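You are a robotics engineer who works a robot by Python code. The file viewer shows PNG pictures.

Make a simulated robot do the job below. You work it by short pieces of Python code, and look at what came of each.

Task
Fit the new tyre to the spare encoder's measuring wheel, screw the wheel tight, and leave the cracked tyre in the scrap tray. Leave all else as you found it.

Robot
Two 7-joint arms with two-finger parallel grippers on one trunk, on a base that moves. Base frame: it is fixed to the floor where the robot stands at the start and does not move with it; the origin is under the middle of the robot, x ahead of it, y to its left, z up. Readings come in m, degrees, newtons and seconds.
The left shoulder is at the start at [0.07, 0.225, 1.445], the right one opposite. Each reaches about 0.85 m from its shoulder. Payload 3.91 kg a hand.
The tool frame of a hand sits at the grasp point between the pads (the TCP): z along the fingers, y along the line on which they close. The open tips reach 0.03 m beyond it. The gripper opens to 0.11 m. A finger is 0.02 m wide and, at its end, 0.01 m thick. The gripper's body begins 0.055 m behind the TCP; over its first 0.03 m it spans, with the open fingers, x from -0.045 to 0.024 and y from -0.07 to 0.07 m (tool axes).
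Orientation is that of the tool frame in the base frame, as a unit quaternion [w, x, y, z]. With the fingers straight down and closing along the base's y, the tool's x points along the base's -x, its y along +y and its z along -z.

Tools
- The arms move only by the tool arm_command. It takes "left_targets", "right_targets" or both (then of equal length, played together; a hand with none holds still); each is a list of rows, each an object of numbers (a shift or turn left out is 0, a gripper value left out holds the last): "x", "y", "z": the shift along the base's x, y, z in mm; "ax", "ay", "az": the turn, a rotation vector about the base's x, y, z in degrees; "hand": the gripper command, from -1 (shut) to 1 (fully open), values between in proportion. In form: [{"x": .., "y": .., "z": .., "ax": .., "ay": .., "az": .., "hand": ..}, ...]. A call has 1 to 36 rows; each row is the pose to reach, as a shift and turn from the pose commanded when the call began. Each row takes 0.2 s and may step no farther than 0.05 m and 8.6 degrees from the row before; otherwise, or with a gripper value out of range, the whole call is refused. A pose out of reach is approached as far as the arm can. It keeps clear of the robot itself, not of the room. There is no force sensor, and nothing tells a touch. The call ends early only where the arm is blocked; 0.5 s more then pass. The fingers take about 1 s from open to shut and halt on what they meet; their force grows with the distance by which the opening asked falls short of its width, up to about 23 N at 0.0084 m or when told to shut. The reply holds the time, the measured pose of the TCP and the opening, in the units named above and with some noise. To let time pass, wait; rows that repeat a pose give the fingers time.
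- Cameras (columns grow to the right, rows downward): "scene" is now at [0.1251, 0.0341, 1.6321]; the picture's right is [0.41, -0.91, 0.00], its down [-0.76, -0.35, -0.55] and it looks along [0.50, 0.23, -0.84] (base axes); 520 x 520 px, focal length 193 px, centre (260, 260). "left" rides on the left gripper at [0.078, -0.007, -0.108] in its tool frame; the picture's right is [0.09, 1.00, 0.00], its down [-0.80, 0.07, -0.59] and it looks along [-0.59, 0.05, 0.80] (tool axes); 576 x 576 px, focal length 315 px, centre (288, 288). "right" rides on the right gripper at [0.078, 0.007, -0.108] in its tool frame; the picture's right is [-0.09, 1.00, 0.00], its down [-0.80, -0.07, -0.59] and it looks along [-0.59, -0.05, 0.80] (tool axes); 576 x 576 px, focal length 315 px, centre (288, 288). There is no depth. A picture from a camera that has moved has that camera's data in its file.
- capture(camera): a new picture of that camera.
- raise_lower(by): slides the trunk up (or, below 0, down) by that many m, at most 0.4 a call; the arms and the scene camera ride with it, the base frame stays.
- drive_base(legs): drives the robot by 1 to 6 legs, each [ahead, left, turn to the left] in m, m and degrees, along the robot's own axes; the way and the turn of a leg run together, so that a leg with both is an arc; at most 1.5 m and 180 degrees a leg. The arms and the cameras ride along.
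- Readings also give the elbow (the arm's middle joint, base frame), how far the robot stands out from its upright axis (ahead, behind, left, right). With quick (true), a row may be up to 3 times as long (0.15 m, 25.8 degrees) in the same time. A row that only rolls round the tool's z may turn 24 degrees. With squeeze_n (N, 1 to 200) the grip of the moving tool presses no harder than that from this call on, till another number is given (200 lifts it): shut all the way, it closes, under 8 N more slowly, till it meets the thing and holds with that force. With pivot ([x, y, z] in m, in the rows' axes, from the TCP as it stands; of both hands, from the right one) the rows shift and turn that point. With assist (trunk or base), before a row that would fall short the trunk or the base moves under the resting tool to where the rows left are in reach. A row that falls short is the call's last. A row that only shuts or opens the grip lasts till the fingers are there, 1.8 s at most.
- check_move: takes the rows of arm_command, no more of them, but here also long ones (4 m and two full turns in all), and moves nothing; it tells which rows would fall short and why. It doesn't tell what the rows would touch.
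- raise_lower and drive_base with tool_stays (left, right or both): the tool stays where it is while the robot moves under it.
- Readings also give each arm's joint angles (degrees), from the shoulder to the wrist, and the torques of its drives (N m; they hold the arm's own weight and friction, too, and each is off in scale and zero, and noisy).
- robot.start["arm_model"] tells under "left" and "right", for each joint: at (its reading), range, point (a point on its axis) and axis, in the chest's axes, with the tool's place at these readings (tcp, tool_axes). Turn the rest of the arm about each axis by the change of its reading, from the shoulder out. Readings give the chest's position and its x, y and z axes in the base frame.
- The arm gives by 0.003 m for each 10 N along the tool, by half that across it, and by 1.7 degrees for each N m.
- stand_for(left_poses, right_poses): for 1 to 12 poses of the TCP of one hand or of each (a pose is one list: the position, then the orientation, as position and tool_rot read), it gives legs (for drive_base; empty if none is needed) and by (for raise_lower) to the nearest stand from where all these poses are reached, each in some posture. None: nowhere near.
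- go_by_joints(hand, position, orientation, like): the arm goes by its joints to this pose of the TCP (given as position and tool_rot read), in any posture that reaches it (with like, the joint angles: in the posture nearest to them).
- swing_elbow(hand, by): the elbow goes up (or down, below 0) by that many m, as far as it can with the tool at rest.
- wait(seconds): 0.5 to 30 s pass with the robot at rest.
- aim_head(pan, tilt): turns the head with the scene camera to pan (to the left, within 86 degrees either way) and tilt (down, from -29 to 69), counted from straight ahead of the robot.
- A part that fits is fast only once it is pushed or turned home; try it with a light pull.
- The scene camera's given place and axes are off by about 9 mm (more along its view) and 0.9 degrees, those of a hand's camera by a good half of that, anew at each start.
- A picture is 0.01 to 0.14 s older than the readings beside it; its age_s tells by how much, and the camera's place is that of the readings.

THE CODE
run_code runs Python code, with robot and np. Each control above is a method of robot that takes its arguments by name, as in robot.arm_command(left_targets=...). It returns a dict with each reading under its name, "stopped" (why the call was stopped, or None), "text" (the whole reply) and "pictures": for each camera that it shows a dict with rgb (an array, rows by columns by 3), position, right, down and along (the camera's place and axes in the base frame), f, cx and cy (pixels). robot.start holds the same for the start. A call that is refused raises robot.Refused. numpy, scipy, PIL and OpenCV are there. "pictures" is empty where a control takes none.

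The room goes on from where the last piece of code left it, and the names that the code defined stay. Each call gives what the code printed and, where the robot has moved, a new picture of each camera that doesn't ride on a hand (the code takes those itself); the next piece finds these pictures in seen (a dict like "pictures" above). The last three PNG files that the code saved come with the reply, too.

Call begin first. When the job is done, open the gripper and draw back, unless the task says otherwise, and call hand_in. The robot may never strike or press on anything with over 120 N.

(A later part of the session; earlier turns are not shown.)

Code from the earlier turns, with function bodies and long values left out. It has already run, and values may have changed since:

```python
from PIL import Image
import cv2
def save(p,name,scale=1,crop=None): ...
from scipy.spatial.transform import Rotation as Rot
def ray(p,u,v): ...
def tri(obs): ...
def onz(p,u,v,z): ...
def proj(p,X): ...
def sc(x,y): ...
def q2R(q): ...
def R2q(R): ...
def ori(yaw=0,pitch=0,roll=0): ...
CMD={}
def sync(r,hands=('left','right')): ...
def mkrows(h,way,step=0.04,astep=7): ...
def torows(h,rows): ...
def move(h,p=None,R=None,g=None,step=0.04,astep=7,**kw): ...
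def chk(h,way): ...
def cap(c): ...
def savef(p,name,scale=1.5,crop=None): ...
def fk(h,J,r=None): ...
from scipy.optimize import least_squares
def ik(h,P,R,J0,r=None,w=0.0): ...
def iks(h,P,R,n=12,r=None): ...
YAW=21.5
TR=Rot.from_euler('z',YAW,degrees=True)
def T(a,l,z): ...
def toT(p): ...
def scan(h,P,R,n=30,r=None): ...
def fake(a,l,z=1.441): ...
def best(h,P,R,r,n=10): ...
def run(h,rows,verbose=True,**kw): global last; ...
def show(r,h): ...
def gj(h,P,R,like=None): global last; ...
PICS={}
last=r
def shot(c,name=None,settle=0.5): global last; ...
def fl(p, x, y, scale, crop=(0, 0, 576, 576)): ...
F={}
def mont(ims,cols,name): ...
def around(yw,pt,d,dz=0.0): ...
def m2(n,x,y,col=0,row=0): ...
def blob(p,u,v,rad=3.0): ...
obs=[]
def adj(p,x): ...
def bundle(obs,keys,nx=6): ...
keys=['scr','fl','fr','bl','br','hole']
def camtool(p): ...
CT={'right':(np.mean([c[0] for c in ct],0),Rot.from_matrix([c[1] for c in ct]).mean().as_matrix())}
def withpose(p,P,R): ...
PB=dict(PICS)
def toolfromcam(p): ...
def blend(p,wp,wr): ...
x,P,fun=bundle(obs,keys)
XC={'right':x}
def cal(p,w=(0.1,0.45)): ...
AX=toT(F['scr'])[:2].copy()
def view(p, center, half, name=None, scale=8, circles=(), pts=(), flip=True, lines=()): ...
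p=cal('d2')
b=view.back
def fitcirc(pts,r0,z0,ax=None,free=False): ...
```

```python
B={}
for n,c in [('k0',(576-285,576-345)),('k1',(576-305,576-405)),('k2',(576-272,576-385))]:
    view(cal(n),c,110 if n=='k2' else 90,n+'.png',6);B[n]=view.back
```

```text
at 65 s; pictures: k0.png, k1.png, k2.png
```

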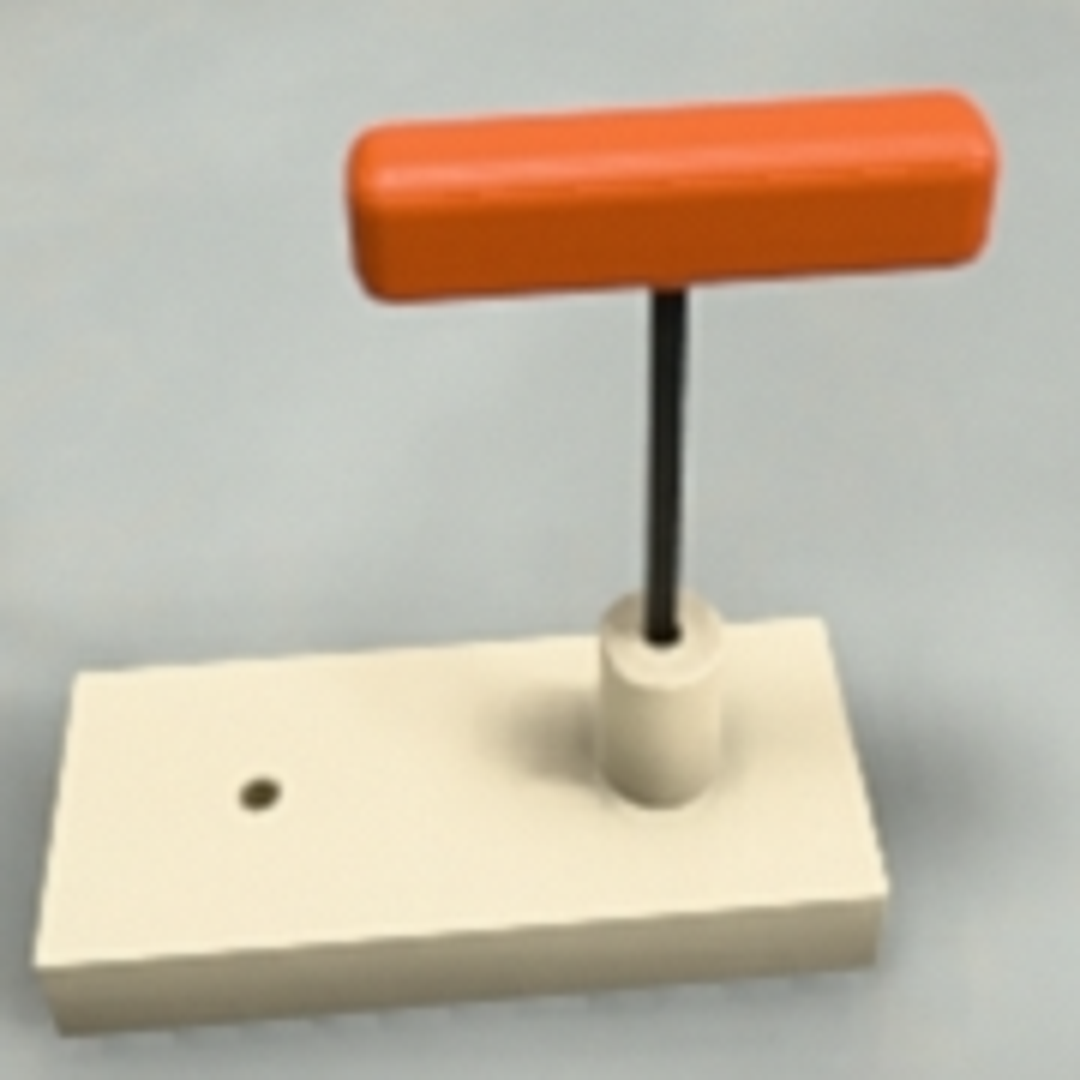

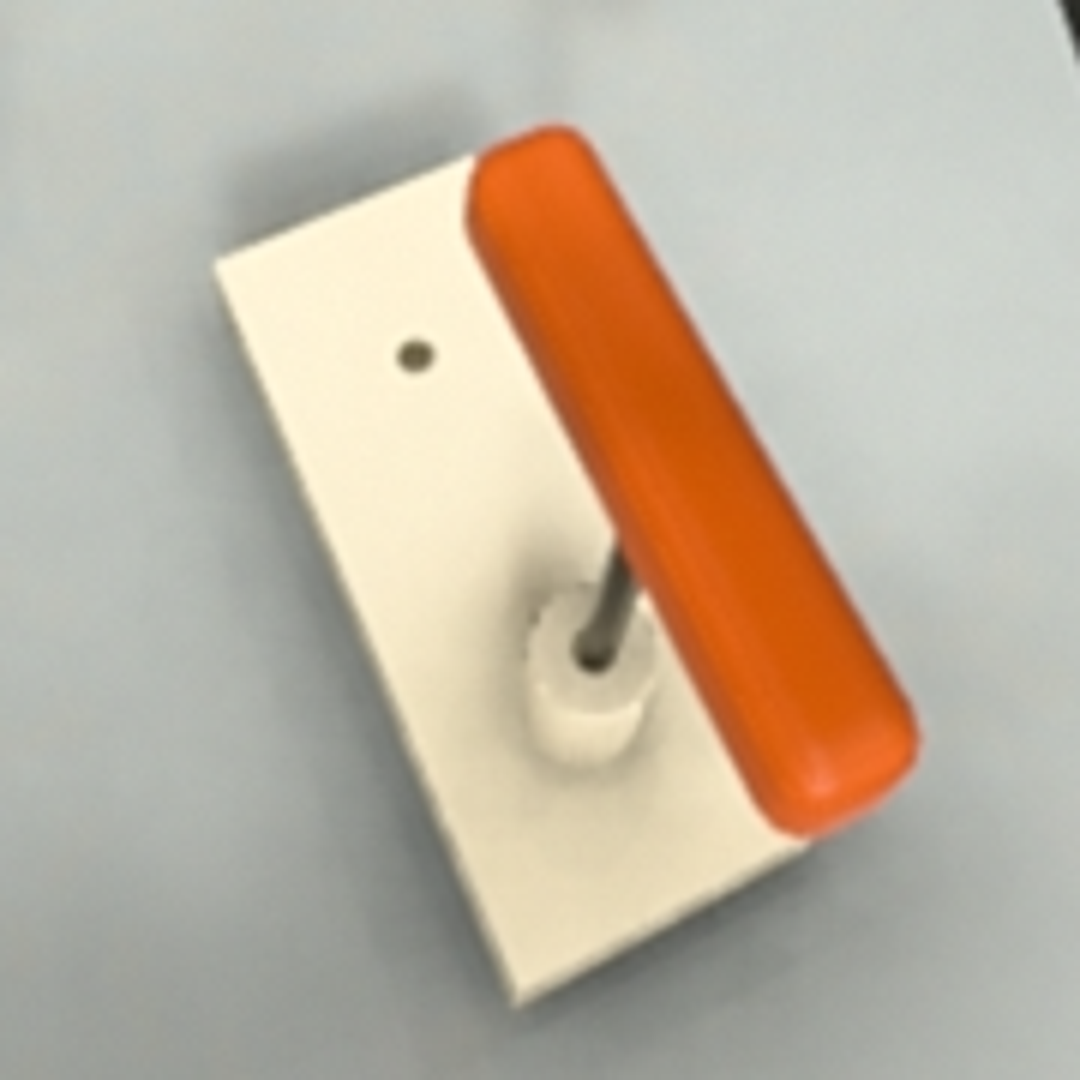

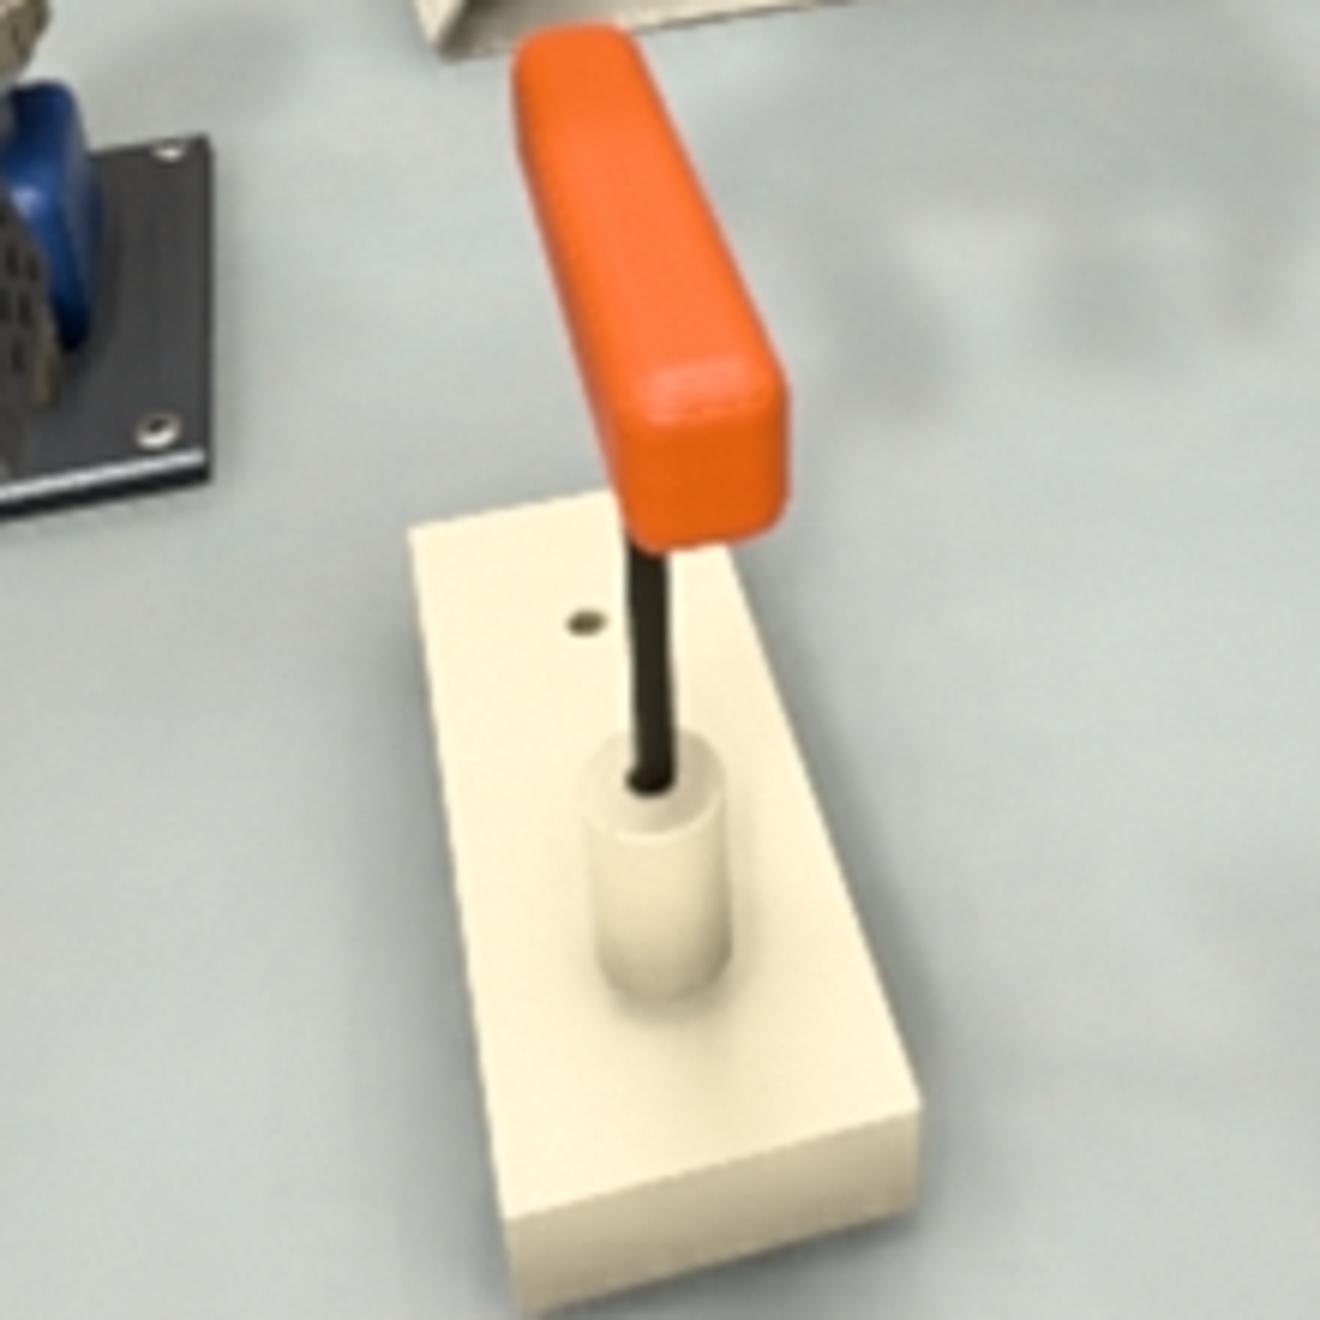

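```python
def tT(*o):
    x,e=tri(o);return toT(x),np.round(np.array(e)*1000,1)
print('hole',tT(B['k0'](260,793),B['k1'](415,355),B['k2'](586,622)))
print('sleeve top',tT(B['k0'](662,636),B['k1'](592,652),B['k2'](652,779)))
print('c fr',tT(B['k0'](888,893),B['k1'](516,1005),B['k2'](505,1220)))
print('c fl',tT(B['k0'](36,968),B['k1'](214,265),B['k2'](409,530)))
print('c br',tT(B['k0'](824,618),B['k2'](922,1103)))
print('c fr bottom',tT(B['k0'](875,963),B['k2'](522,1318)))
def orange_contour(p,near=None):
    im=p['rgb'].astype(float);k=4
    s=(im[...,0]-im[...,2])/(im.sum(2)/3+30)
    s=cv2.resize(s,None,fx=k,fy=k,interpolation=cv2.INTER_CUBIC)
    g=cv2.resize(im[...,1]/(im[...,0]+1),None,fx=k,fy=k)
    m=((s>0.55)&(g>0.3)).astype(np.uint8)
    cs,_=cv2.findContours(m,cv2.RETR_EXTERNAL,cv2.CHAIN_APPROX_NONE)
    cs=[c for c in cs if cv2.contourArea(c)>2000]
    c=min(cs,key=lambda c:np.linalg.norm((c[:,0].mean(0)+.5)/k-near))
    return (c[::6,0]+0.5)/k
def boxsup(p,c,R,half,rad,n2):
    # support function in image along directions n2
    sg=np.array([[i,j,k] for i in(-1,1) for j in(-1,1) for k in(-1,1)])
    X=c+R.apply(sg*(np.array(half)-rad));uv=np.array([proj(p,x) for x in X]);z=(X-p['position'])@p['along']
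    out=[]
    for n in n2:
        off=((uv-288)@n)/p['f']
        out.append(np.max(uv@n+rad*p['f']/z*np.sqrt(1+off**2)))
    return np.array(out)
N2=np.array([[np.cos(t),np.sin(t)] for t in np.linspace(0,2*np.pi,72,endpoint=False)])
cams=[cal(n) for n in ['k0','k1','k2']]
c0=T(0.72,-0.278,0.975)
sup=[(orange_contour(p,proj(p,c0))@N2.T).max(0) for p in cams]
def f(z): return np.concatenate([boxsup(p,T(*z[:3]),TR*Rot.from_rotvec(z[3:6]),z[6:9],z[9],N2)-s for p,s in zip(cams,sup)])
s=least_squares(f,[0.72,-0.278,0.975,0,0,0,0.008,0.035,0.009,0.003],x_scale=[.001]*3+[.02]*3+[.001]*4)
print(s.x[:3],np.degrees(s.x[3:6]),s.x[6:],np.sqrt(np.mean(s.fun**2)))
HB=s.x.copy()
```

```text
hole (array([ 0.7186, -0.2195,  0.8797]), array([0.8, 0.6, 0.4]))
sleeve top (array([ 0.7184, -0.2789,  0.9088]), array([0.8, 0.3, 0.6]))
c fr (array([ 0.6935, -0.309 ,  0.8794]), array([0.2, 0.8, 0.8]))
c fl (array([ 0.6938, -0.19  ,  0.8794]), array([0.9, 0.5, 0.6]))
c br (array([ 0.743 , -0.309 ,  0.8799]), array([0.7, 0.7]))
c fr bottom (array([ 0.6943, -0.3087,  0.8602]), array([0.2, 0.2]))
[ 0.721  -0.2792  0.9845] [ 0.85    1.2326 -0.073 ] [0.0074 0.037  0.0097 0.0044] 0.6173503619073674
at 65 s; pictures: none, as the robot has not moved
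```

```python
p=cal('r0')
print(toT(onz(*fl(p,1100,930,2),0.87)),toT(onz(*fl(p,990,655,2),0.865)))
move('right',T(0.62,-0.42,1.08),ori(YAW+20,10))
move('right',T(0.60,-0.52,1.06),ori(YAW-10,15))
shot('right','t0')
move('right',T(0.53,-0.56,0.97),ori(YAW-10,0))
shot('right','t1')
mont([PICS[n]['rgb'][::-1,::-1] for n in ['t0','t1']],2,'m.png')
```

```text
[ 0.5094 -0.5306  0.87  ] [ 0.7194 -0.5899  0.865 ]
right t 67.5 T [ 0.6197 -0.4193  1.0813] err [-0.3  0.7  1.3] rot [ 0.1 -0.1  0.1] w 0.1098 J [88.7, 64.5, -105.8, 78.1, -63.1, 3.9, 84.3] stopped None
right t 69.6 T [ 0.6    -0.5196  1.0602] err [0.  0.4 0.2] rot [ 0.1 -0.1 -0. ] w 0.1098 J [81.6, 72.7, -102.0, 73.9, -55.1, -0.1, 102.2] stopped None
right t 71.4 T [ 0.5307 -0.5583  0.9694] err [ 0.7  1.7 -0.6] rot [ 0.1  0.1 -0. ] w 0.1098 J [75.2, 64.1, -112.2, 55.7, -56.1, 13.6, 96.9] stopped None
at 72 s; pictures: scene, m.png
```

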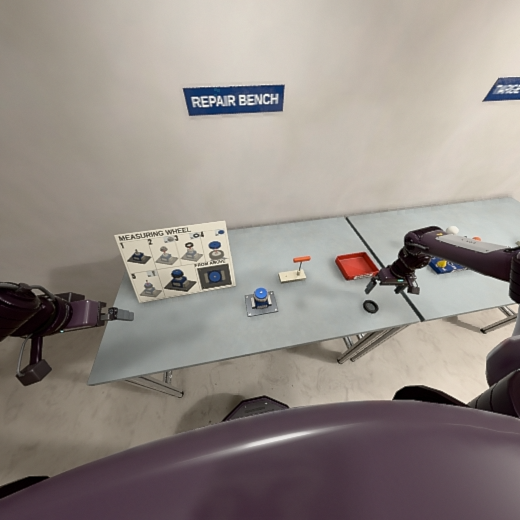

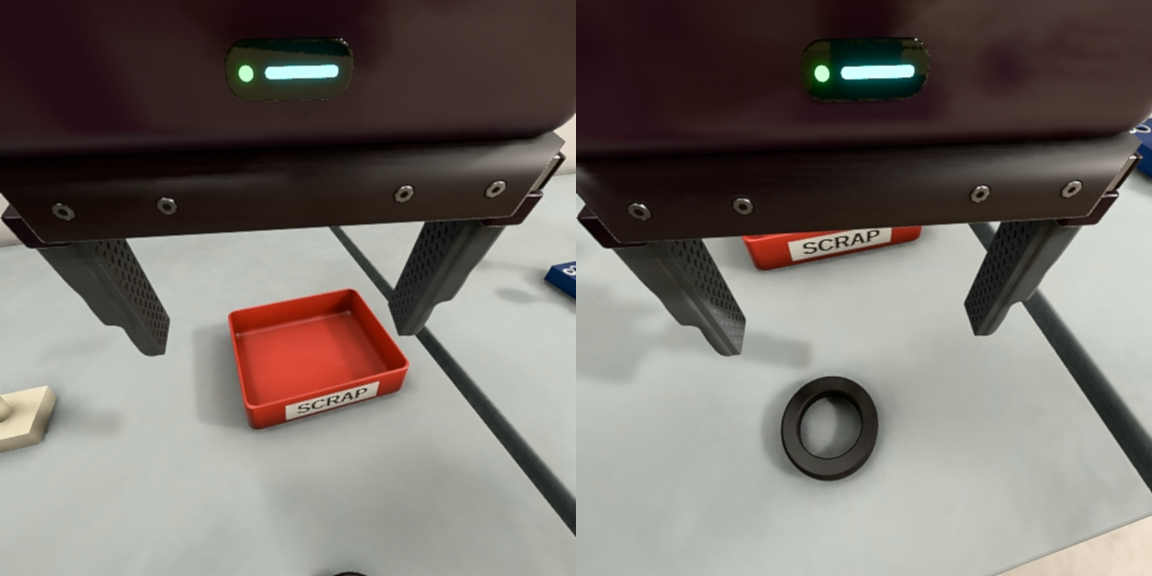

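```python
p=cal('t0')
for q in [(229,313),(353,289),(408,365),(248,409)]: print(toT(onz(*fl(p,*q,1),0.895)))
for q in [(253,428),(403,385)]: print(toT(onz(*fl(p,*q,1),0.86)))
view(cal('t1'),(576-254,576-428),60,'a.png',8);B['t1']=view.back
move('right',T(0.51,-0.52,0.94),ori(YAW-10,20))
p=shot('right','t2');view(cal('t2'),(0.52,-0.535,0.87),75,'b.png',7);B['t2']=view.back
```

```text
[ 0.7795 -0.4956  0.895 ]
[ 0.7815 -0.6514  0.895 ]
[ 0.658 -0.653  0.895]
[ 0.6532 -0.4976  0.895 ]
[ 0.6549 -0.4992  0.86  ]
[ 0.6593 -0.6565  0.86  ]
right t 72.9 T [ 0.5108 -0.5189  0.9403] err [0.8 1.1 0.3] rot [ 0.2 -0.1 -0.2] w 0.1098 J [64.7, 79.7, -109.8, 82.9, -25.3, -4.2, 103.7] stopped None
at 73 s; pictures: scene, a.png, b.png
```

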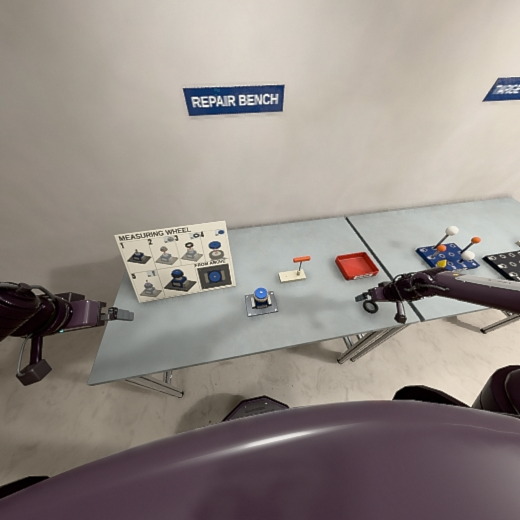

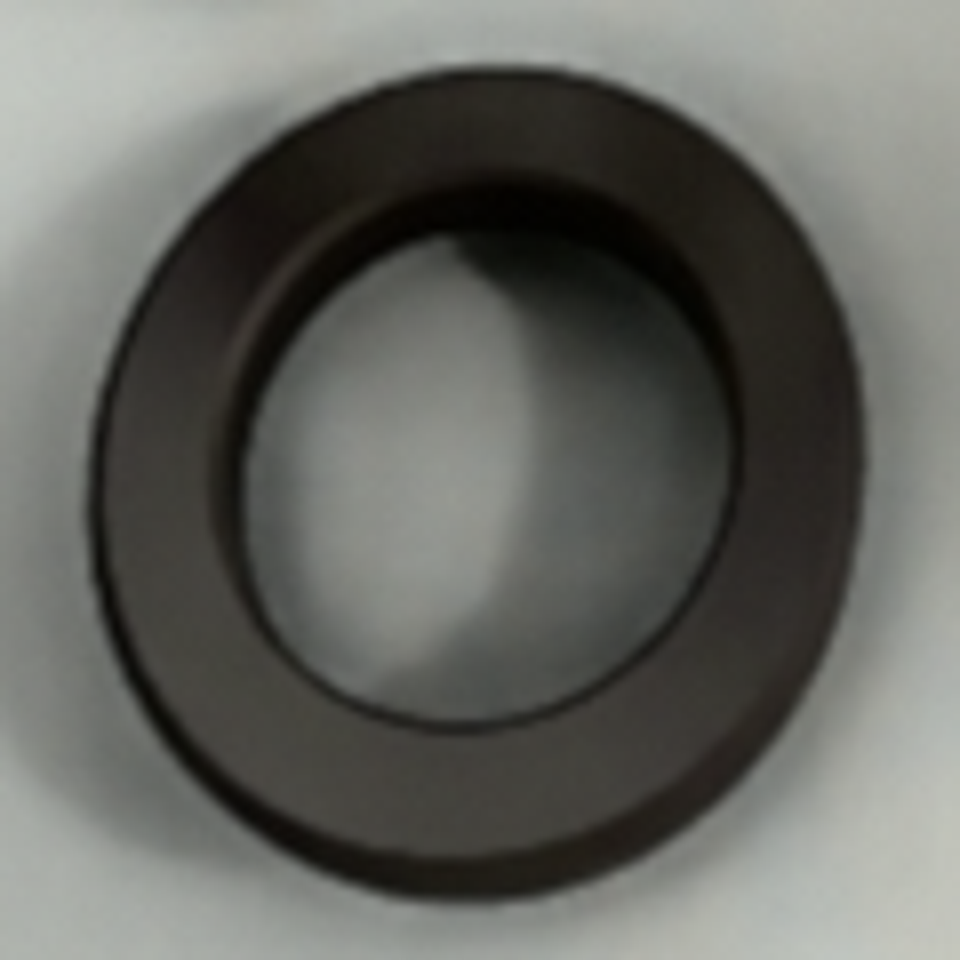

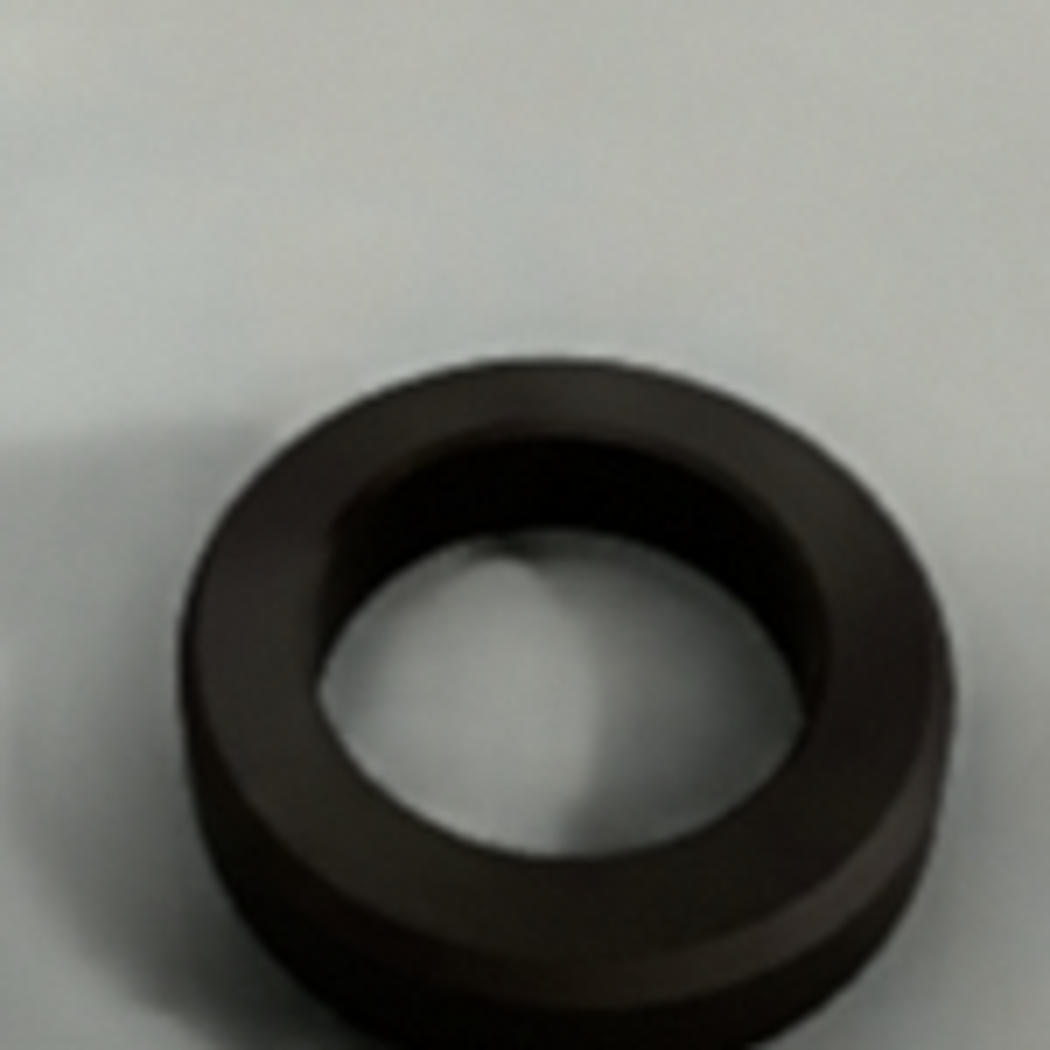

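```python
pts=[B['t1'](*q) for q in [(500,66),(108,500),(460,857),(200,225),(760,175),(210,745)]]+[B['t2'](*q) for q in [(550,357),(580,962),(203,660),(935,680),(310,880),(830,870)]]
print(fitcirc(pts,0.028,0.874,ax=[0.515,-0.53],free=True))
pts=[B['t1'](*q) for q in [(510,165),(212,480),(460,735),(745,450)]]+[B['t2'](*q) for q in [(550,418),(570,858),(835,660)]]
print(fitcirc(pts,0.018,0.874,ax=[0.515,-0.53],free=True))
move('right',T(0.53,-0.45,1.08),ori(YAW+20,10))
for yw,pt in [(-65,70),(-65,90),(-50,90),(-50,80),(-40,90)]:
    print(yw,pt,best('left',T(*AX,0.936),ori(YAW+yw,pt,180),last))
print(best('left',T(0.50,0.12,1.10),ori(YAW-55,70,180),last))
print(last['left_joint angles'],toT(last['left_position']))
```

```text
(array([ 0.0282,  0.8711,  0.5094, -0.5347]), array([ 0.05, -0.18,  0.73, -0.54,  0.75,  0.  , -0.02, -0.24, -0.12,
       -0.27,  0.77, -0.92]))
(array([ 0.0203,  0.8727,  0.5083, -0.5347]), array([ 0.09, -0.27,  0.25,  0.05,  0.12,  0.08, -0.32]))
right t 74.9 T [ 0.5305 -0.4494  1.0813] err [0.5 0.6 1.3] rot [0.2 0.1 0. ] w 0.1098 J [80.2, 82.3, -96.4, 94.2, -64.1, -0.9, 81.3] stopped None
-65 70 [([45, 16, -100, 57, 12, 17, -124], 39), ([16, -9, -2, 48, -51, -12, 153], 13)]
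-65 90 [([33, 3, -87, 30, 26, 46, -125], 26), ([32, -3, -39, 20, -41, 45, 168], 4), ([47, -19, 129, 20, 41, -68, -11], 4)]
-50 90 [([29, 4, -89, 37, 39, 28, -124], 27), ([17, -10, -3, 32, -48, 23, 144], 12)]
-50 80 [([35, 12, -97, 53, 32, 12, -123], 35), ([8, -11, -5, 51, -40, 6, 152], 11)]
-40 90 [([26, 2, -87, 38, 44, 20, -126], 24), ([9, -14, -2, 41, -38, 24, 146], 8)]
[([28, 72, -77, 121, 8, 4, -131], 23)]
[-9.6, 90.2, 14.0, 138.0, -79.2, -11.5, 137.2] [0.4647 0.3298 1.1999]
at 75 s; pictures: scene
```

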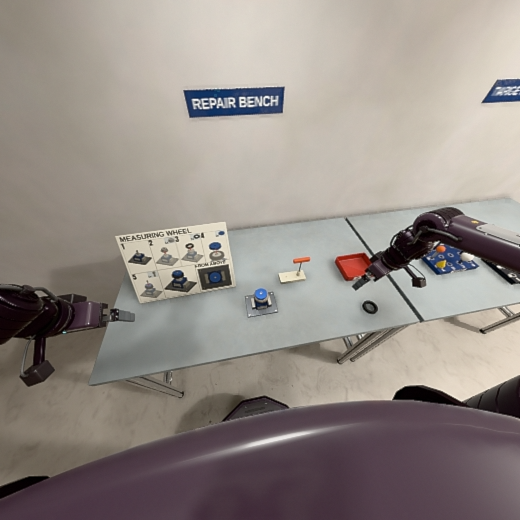

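```python
RL=ori(YAW-50,78,180)
gj('left',T(0.50,0.10,1.12),ori(YAW-50,65,180),like=[28,72,-77,121,8,4,-131])
p=shot('left','l0');save(p,'l.png',1.5)
```

```text
left t 81.2 T [0.5002 0.0999 1.1188] err [ 0.2 -0.1 -1.2] rot [-0.1  0.2  0.1] w 0.1099 J [20.4, 70.9, -64.5, 128.8, 1.3, -11.5, -129.1] stopped None
at 82 s; pictures: scene, l.png
```

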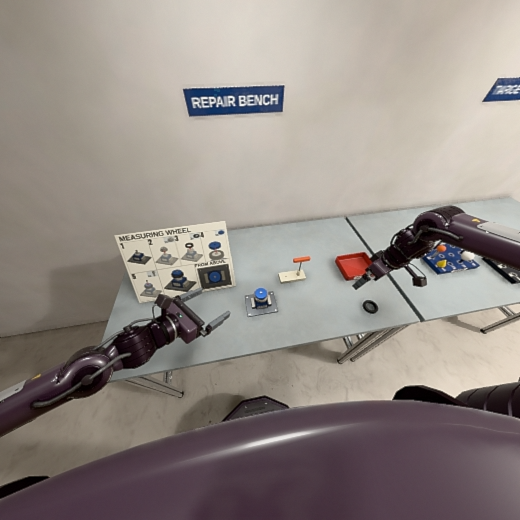

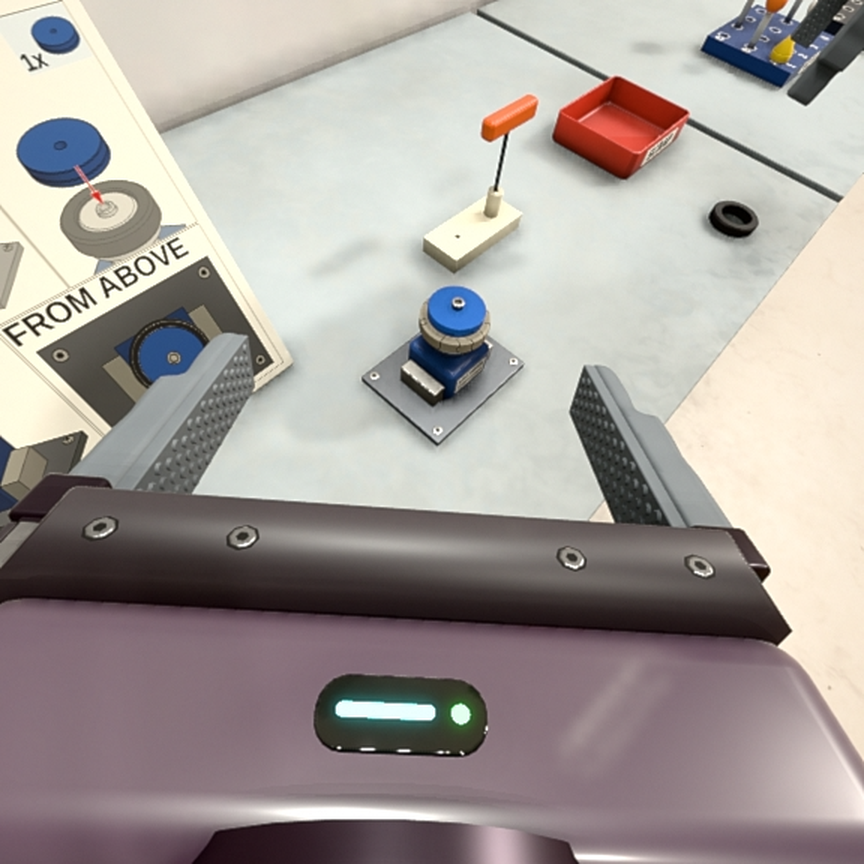

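```python
ln=['l0']
for i,(yw,pt,d,dz) in enumerate([(-70,55,0.10,0.03),(-30,60,0.09,0.02),(-50,78,0.13,0.02),(-50,78,0.075,0.0)]):
    R=ori(YAW+yw,pt,180);P=T(*AX,0.936+dz)-R.apply([0,0,d])
    move('left',P,R);shot('left',f'l{i+1}');ln.append(f'l{i+1}')
ct=[camtool(PICS[n]) for n in ln]
CT['left']=(np.mean([c[0] for c in ct],0),Rot.from_matrix([c[1] for c in ct]).mean().as_matrix());print(CT['left'])
mont([PICS[n]['rgb'][:400] for n in ln],3,'m.png')
```

```text
left t 83.9 T [ 0.5835 -0.0008  1.0218] err [ 1.7  0.7 -1.6] rot [ 0.1 -0.1 -0.2] w 0.1099 J [39.9, 38.2, -70.0, 91.9, -28.5, -2.3, -136.0] stopped None
left t 86.7 T [ 0.542  -0.0399  1.0018] err [-0.4 -0.4  0.8] rot [ 0.1  0.3 -0. ] w 0.1099 J [19.3, 26.9, -76.5, 99.3, 26.2, -35.0, -147.4] stopped None
left t 88.9 T [0.5266 0.0177 0.9833] err [-1.5 -1.2  0.3] rot [ 0.1  0.3 -0.1] w 0.1099 J [20.1, 40.8, -79.5, 92.6, 21.1, 7.6, -141.9] stopped None
left t 90.3 T [ 0.5618 -0.0237  0.9513] err [-0.9 -1.4 -0.3] rot [ 0.2  0.3 -0.2] w 0.1099 J [22.7, 29.2, -79.1, 78.5, 19.4, 10.0, -141.3] stopped None
(array([ 0.0778, -0.0066, -0.1092]), array([[ 0.0881, -0.8013, -0.5918],
       [ 0.9961,  0.0705,  0.0528],
       [-0.0005, -0.5941,  0.8044]]))
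at 91 s; pictures: scene, m.png
```

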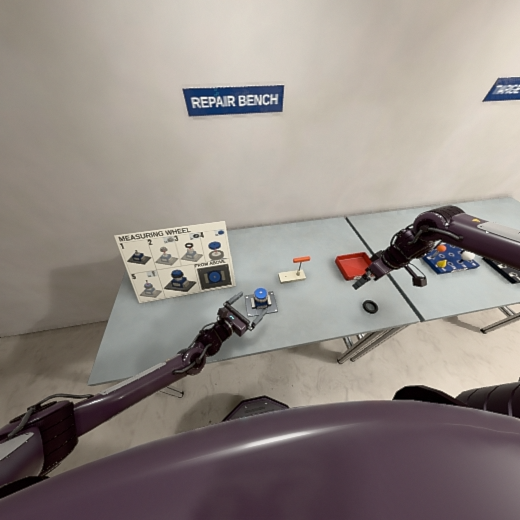

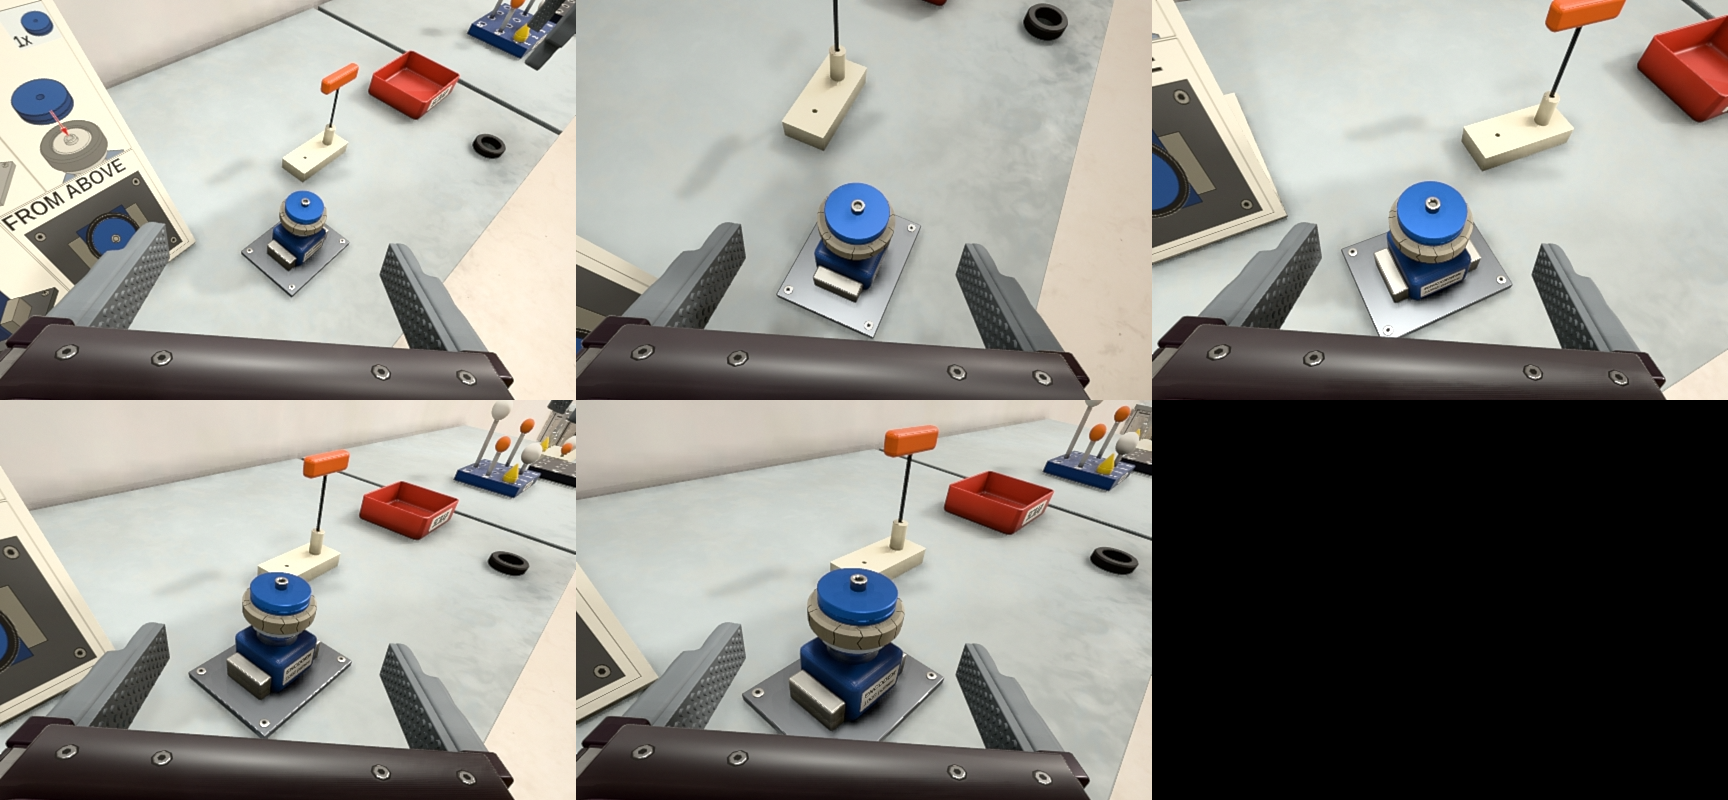

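```python
F['hole']=T(0.7188,-0.2188,0.8796);F['cfl']=T(0.6938,-0.19,0.8796);F['slv']=T(0.7184,-0.2789,0.9088)
LO={'l0':dict(scr=(305.5,201.5),bl=(249,250),fl=(291.5,287),fr=(342.5,241),hole=(305,157)),
'l1':dict(scr=(857,205),bl=(788,289),fl=(868,325),fr=(911,227),hole=(814,111)),
'l2':dict(scr=(1433,203),bl=(1353,252),fl=(1388,329),fr=(1501,279),hole=(1497,134)),
'l3':dict(scr=(281,580),bl=(201,670),fl=(264,722),fr=(341,659),hole=(286,565)),
'l4':dict(scr=(858,578),bl=(757,692),fr=(931,675),hole=(863,562))}
lobs=[]
for n,d in LO.items():
    for k,(x_,y_) in d.items():
        u,v=x_%576,y_%400
        lobs.append((n,k,np.array(blob(PICS[n],u,v,2.2) if k!='scr' else (u+.5,v+.5))))
BL={n:blend(PICS[n],(0.1,0.45),(0.1,0.45)) for n in ln}
for sw in [1e-5,0.002]:
    def res(z):
        cams={n:adj(BL[n],z[:6]) for n in ln}
        return np.concatenate([(proj(cams[n],F[k]+z[6:9])-uv)*(0.5 if k=='scr' else 1) for n,k,uv in lobs]+[z[:3]/0.005*0.5,z[3:6]/0.01*0.5,z[6:9]/sw*0.5])
    s=least_squares(res,np.zeros(9),x_scale=0.001);print(np.sqrt(np.mean(s.fun**2)),s.x,toT(s.x[6:]))
    if sw<1e-4:XC['left']=s.x[:6]
    for (n,k,uv),e in zip(lobs,s.fun[:-9].reshape(-1,2)):print(n,k,np.round(e,1),end='; ')
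    print()
```

```text
0.36295855162752644 [ 0.0047  0.0005 -0.0019  0.0049 -0.0012 -0.0053 -0.      0.      0.    ] [-0.  0.  0.]
l0 scr [-0.4 -0.3]; l0 bl [0.2 0.5]; l0 fl [0.3 0.3]; l0 fr [-0.2  0.5]; l0 hole [-0.4 -0.1]; l1 scr [ 0.3 -0.1]; l1 bl [ 0.2 -0.4]; l1 fl [ 0.4 -0.5]; l1 fr [-0.3 -0.3]; l1 hole [ 0.  -0.3]; l2 scr [-0.2 -0.6]; l2 bl [-0.1 -0.5]; l2 fl [ 0.4 -0. ]; l2 fr [ 0.1 -0.6]; l2 hole [ 0.1 -0.7]; l3 scr [0.2 0.3]; l3 bl [ 0.1 -0.3]; l3 fl [0.5 0.2]; l3 fr [0.  0.7]; l3 hole [0.2 0.2]; l4 scr [-0.1  0.8]; l4 bl [-0.7  0.1]; l4 fr [-0.5  0.8]; l4 hole [-0.1  0.5]; 
0.3097867888054068 [ 0.0052 -0.0005 -0.0037  0.0044 -0.0012 -0.0053 -0.0003 -0.0003  0.002 ] [-0.0003 -0.0001  0.002 ]
l0 scr [-0.4 -0.3]; l0 bl [0.2 0.4]; l0 fl [0.3 0.3]; l0 fr [-0.2  0.4]; l0 hole [-0.4 -0.2]; l1 scr [0.3 0.1]; l1 bl [ 0.2 -0.1]; l1 fl [ 0.4 -0.2]; l1 fr [-0.3 -0. ]; l1 hole [-0.  -0.2]; l2 scr [-0.2 -0.3]; l2 bl [-0.2 -0.2]; l2 fl [0.3 0.4]; l2 fr [ 0.1 -0.3]; l2 hole [ 0.1 -0.6]; l3 scr [0.2 0.1]; l3 bl [ 0.1 -0.6]; l3 fl [ 0.6 -0.2]; l3 fr [0.  0.4]; l3 hole [ 0.2 -0. ]; l4 scr [-0.1  0.6]; l4 bl [-0.5 -0.3]; l4 fr [-0.5  0.5]; l4 hole [-0.1  0.3];
at 91 s; pictures: none, as the robot has not moved
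```

```python
def gw(w): return float(np.clip(-1+2*w/0.11,-1,1))
def grip(h,w=None,g=None,n=1,**kw):
    g=gw(w) if g is None else g
    return run(h,[(CMD[h][0],CMD[h][1],g)]*n,**kw)
KY=90
move('right',T(0.66,-0.30,1.07),ori(YAW+KY,0),g=gw(0.05))
move('right',T(0.7186,-0.2792,1.04),ori(YAW+KY,0))
p=shot('right','k3');pl=shot('left','k3l')
pc=cal(p)
def boxlines(c,R,half):
    L=[]
    sg=[np.array([i,j,k]) for i in(-1,1) for j in(-1,1) for k in(-1,1)]
    for a in sg:
        for b in sg:
            if np.abs(a-b).sum()==2 and a.sum()<b.sum(): L.append((c+R.apply(a*half),c+R.apply(b*half)))
    return L
view(pc,HB[:3],130,'a.png',4,lines=boxlines(HB[:3],Rot.from_rotvec(HB[3:6]),HB[6:9]))
save(pl,'l.png',1.5)
```

```text
right t 93.5 T [ 0.6594 -0.2997  1.0695] err [-0.6  0.3 -0.5] rot [0.1 0.1 0.1] w 0.0494 J [89.7, 40.1, -109.1, 66.7, -71.9, 7.3, 27.5] stopped None
right t 95.1 T [ 0.7189 -0.278   1.0392] err [ 0.3  1.2 -0.8] rot [0.1 0.1 0.1] w 0.0494 J [84.1, 21.4, -112.6, 36.8, -69.8, 16.1, 19.2] stopped None
at 96 s; pictures: scene, a.png, l.png
```

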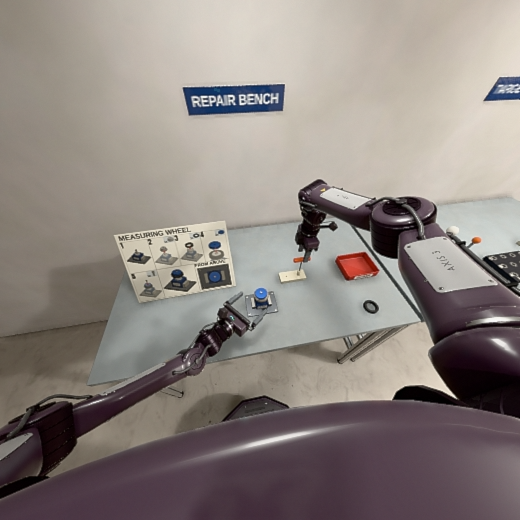

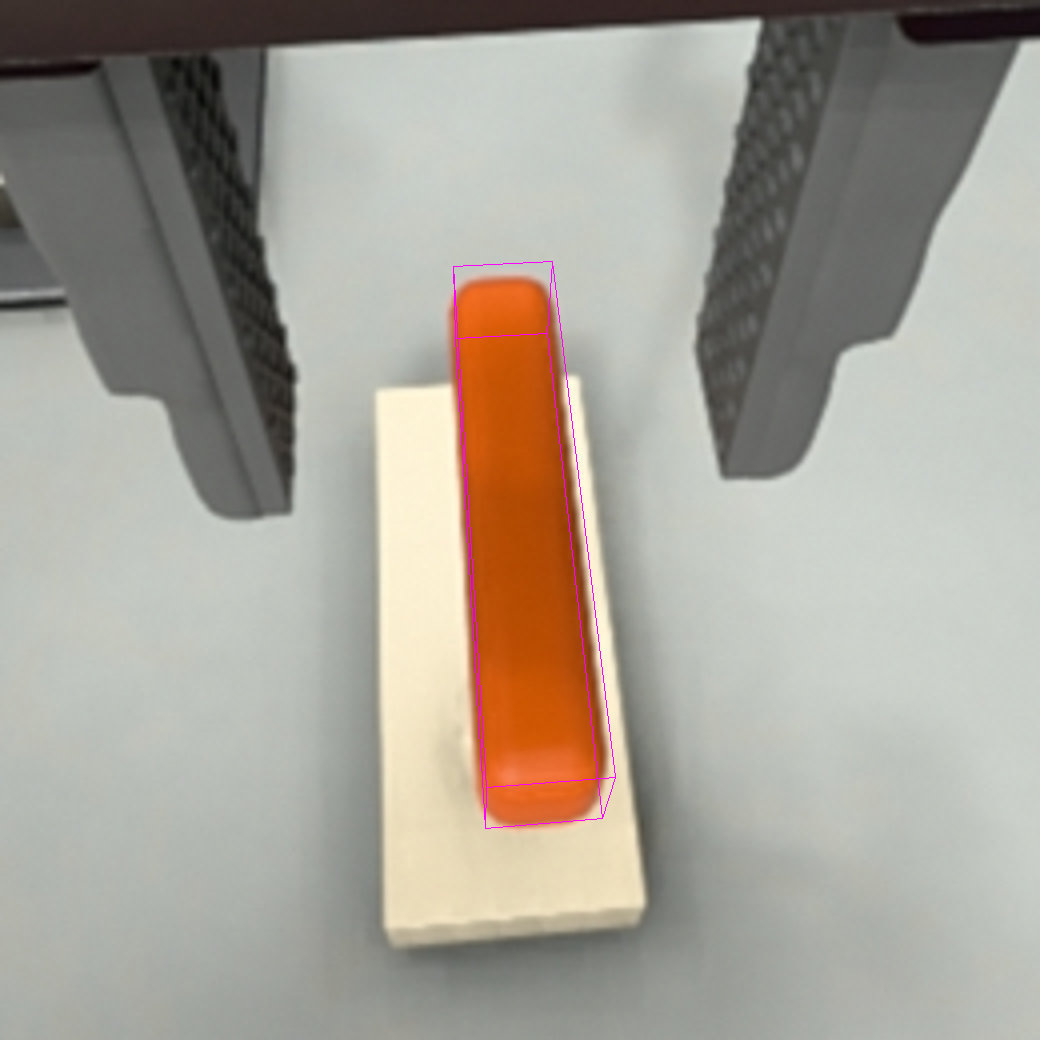

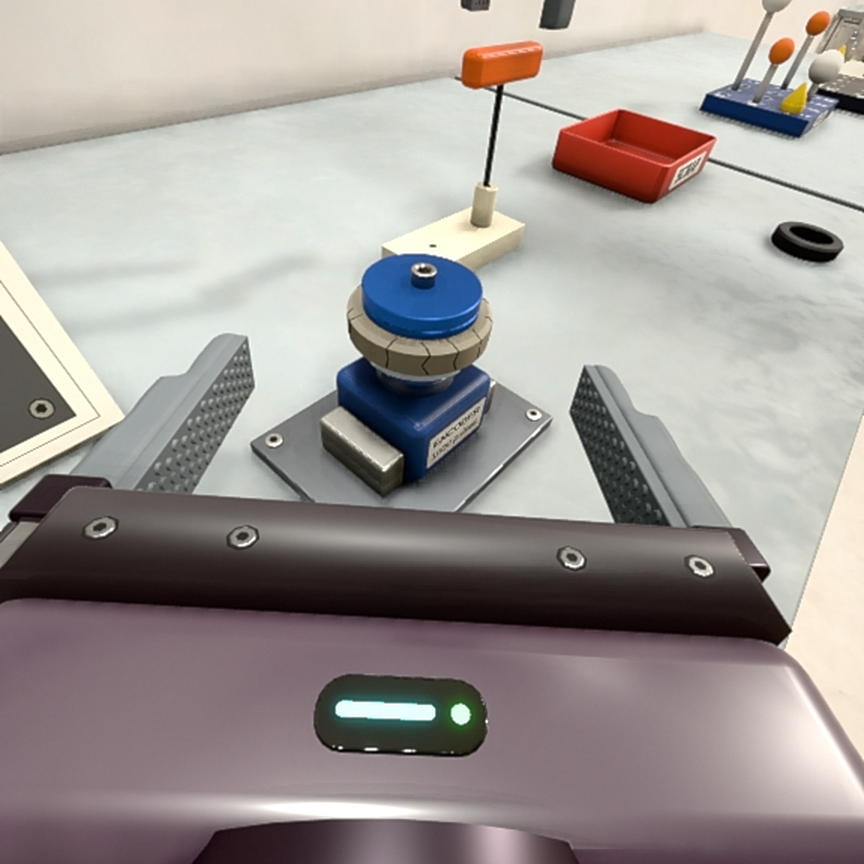

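```python
move('right',T(0.7186,-0.2792,0.990),step=0.015)
grip('right',0.022);grip('right',g=-1,n=2)
p=shot('right','k4')
KGRIP=(CMD['right'][0].copy(),CMD['right'][1])
move('right',T(0.7186,-0.2792,1.005),step=0.005)
move('right',T(0.7186,-0.2792,1.06),step=0.012)
p=shot('right','k5');pl=shot('left','k5l')
mont([PICS['k4']['rgb'][::-1,::-1],p['rgb'][::-1,::-1],pl['rgb']],3,'m.png')
```

```text
right t 97.5 T [ 0.7213 -0.28    0.9883] err [ 2.7 -0.8 -1.7] rot [0.1 0.1 0.1] w 0.0494 J [76.8, 12.6, -118.3, 20.4, -65.0, 23.4, 16.2] stopped None
right t 98.5 T [ 0.7217 -0.2798  0.9884] err [ 3.1 -0.6 -1.6] rot [0.2 0.1 0.1] w 0.0216 J [76.7, 12.0, -119.2, 19.4, -64.9, 24.4, 16.2] stopped None
right t 99.6 T [ 0.7211 -0.2799  0.9885] err [ 2.5 -0.7 -1.5] rot [0.2 0.3 0. ] w 0.0153 J [76.7, 11.8, -119.5, 19.1, -65.0, 24.9, 16.1] stopped None
right t 101.6 T [ 0.7182 -0.2789  1.0063] err [-0.4  0.3  1.3] rot [0.3 0.  0.1] w 0.0152 J [79.5, 17.3, -113.9, 28.5, -67.1, 18.2, 16.8] stopped None
right t 103.6 T [ 0.7187 -0.2791  1.0606] err [0.1 0.1 0.6] rot [0.1 0.2 0. ] w 0.0152 J [87.1, 22.7, -114.1, 39.8, -71.1, 17.4, 20.4] stopped None
at 105 s; pictures: scene, m.png
```

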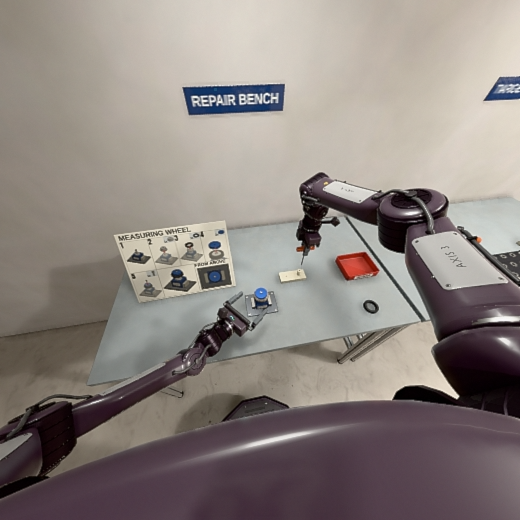

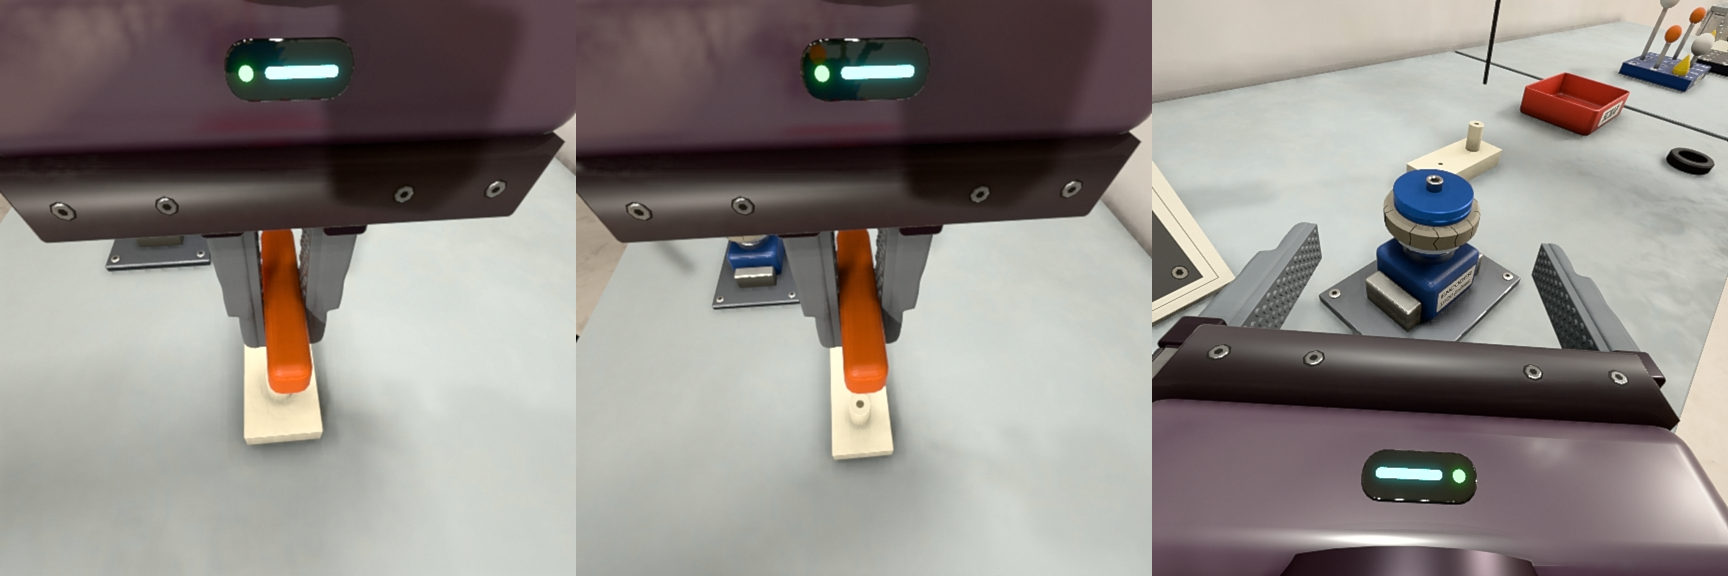

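```python
r=robot.raise_lower(by=-0.06,tool_stays='both');last=r;show(r,'left');show(r,'right');print(r['chest position'],r['stands out'])
```

```text
left t 106.2 T [ 0.5608 -0.0215  0.9511] err [-1.9  0.8 -0.5] rot [ 0.1 -0.1 -0. ] w 0.1099 J [24.9, 35.5, -78.6, 92.0, 17.7, 1.8, -141.3] stopped None
right t 106.2 T [ 0.7185 -0.2791  1.061 ] err [-0.1  0.1  1. ] rot [0.1 0.2 0. ] w 0.0152 J [93.3, 25.6, -111.8, 45.2, -77.2, 16.5, 20.7] stopped None
[0.0797, 0.0474, 1.3715] [0.691, 0.265, 0.456, 0.411]
at 106 s; pictures: scene
```

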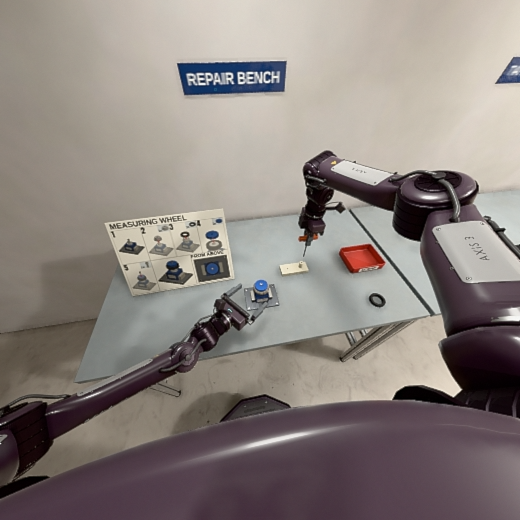

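```python
PL=T(*AX,0.9365)-RL.apply([0,0,0.003])
move('left',PL,RL,g=gw(0.08),step=0.02)
p=shot('left','h0');save(p,'l.png',1.5)
pc=cal(p)
view(pc,(*AX,0.9586),20,'a.png',20,circles=[((*AX,0.9586),0.005)],flip=False)
view(pc,(*AX,0.94),110,'b.png',4,circles=[((*AX,0.9586),0.005),((*AX,0.9529),0.0235),((*AX,0.9412),0.0296)],flip=False)
```

```text
left t 107.6 T [ 0.6071 -0.0761  0.9378] err [-0.9  0.2  0.7] rot [ 0.1 -0.1 -0. ] w 0.0801 J [29.2, 22.5, -77.9, 77.3, 14.9, 2.8, -140.1] stopped None
at 108 s; pictures: scene, l.png, a.png, b.png
```

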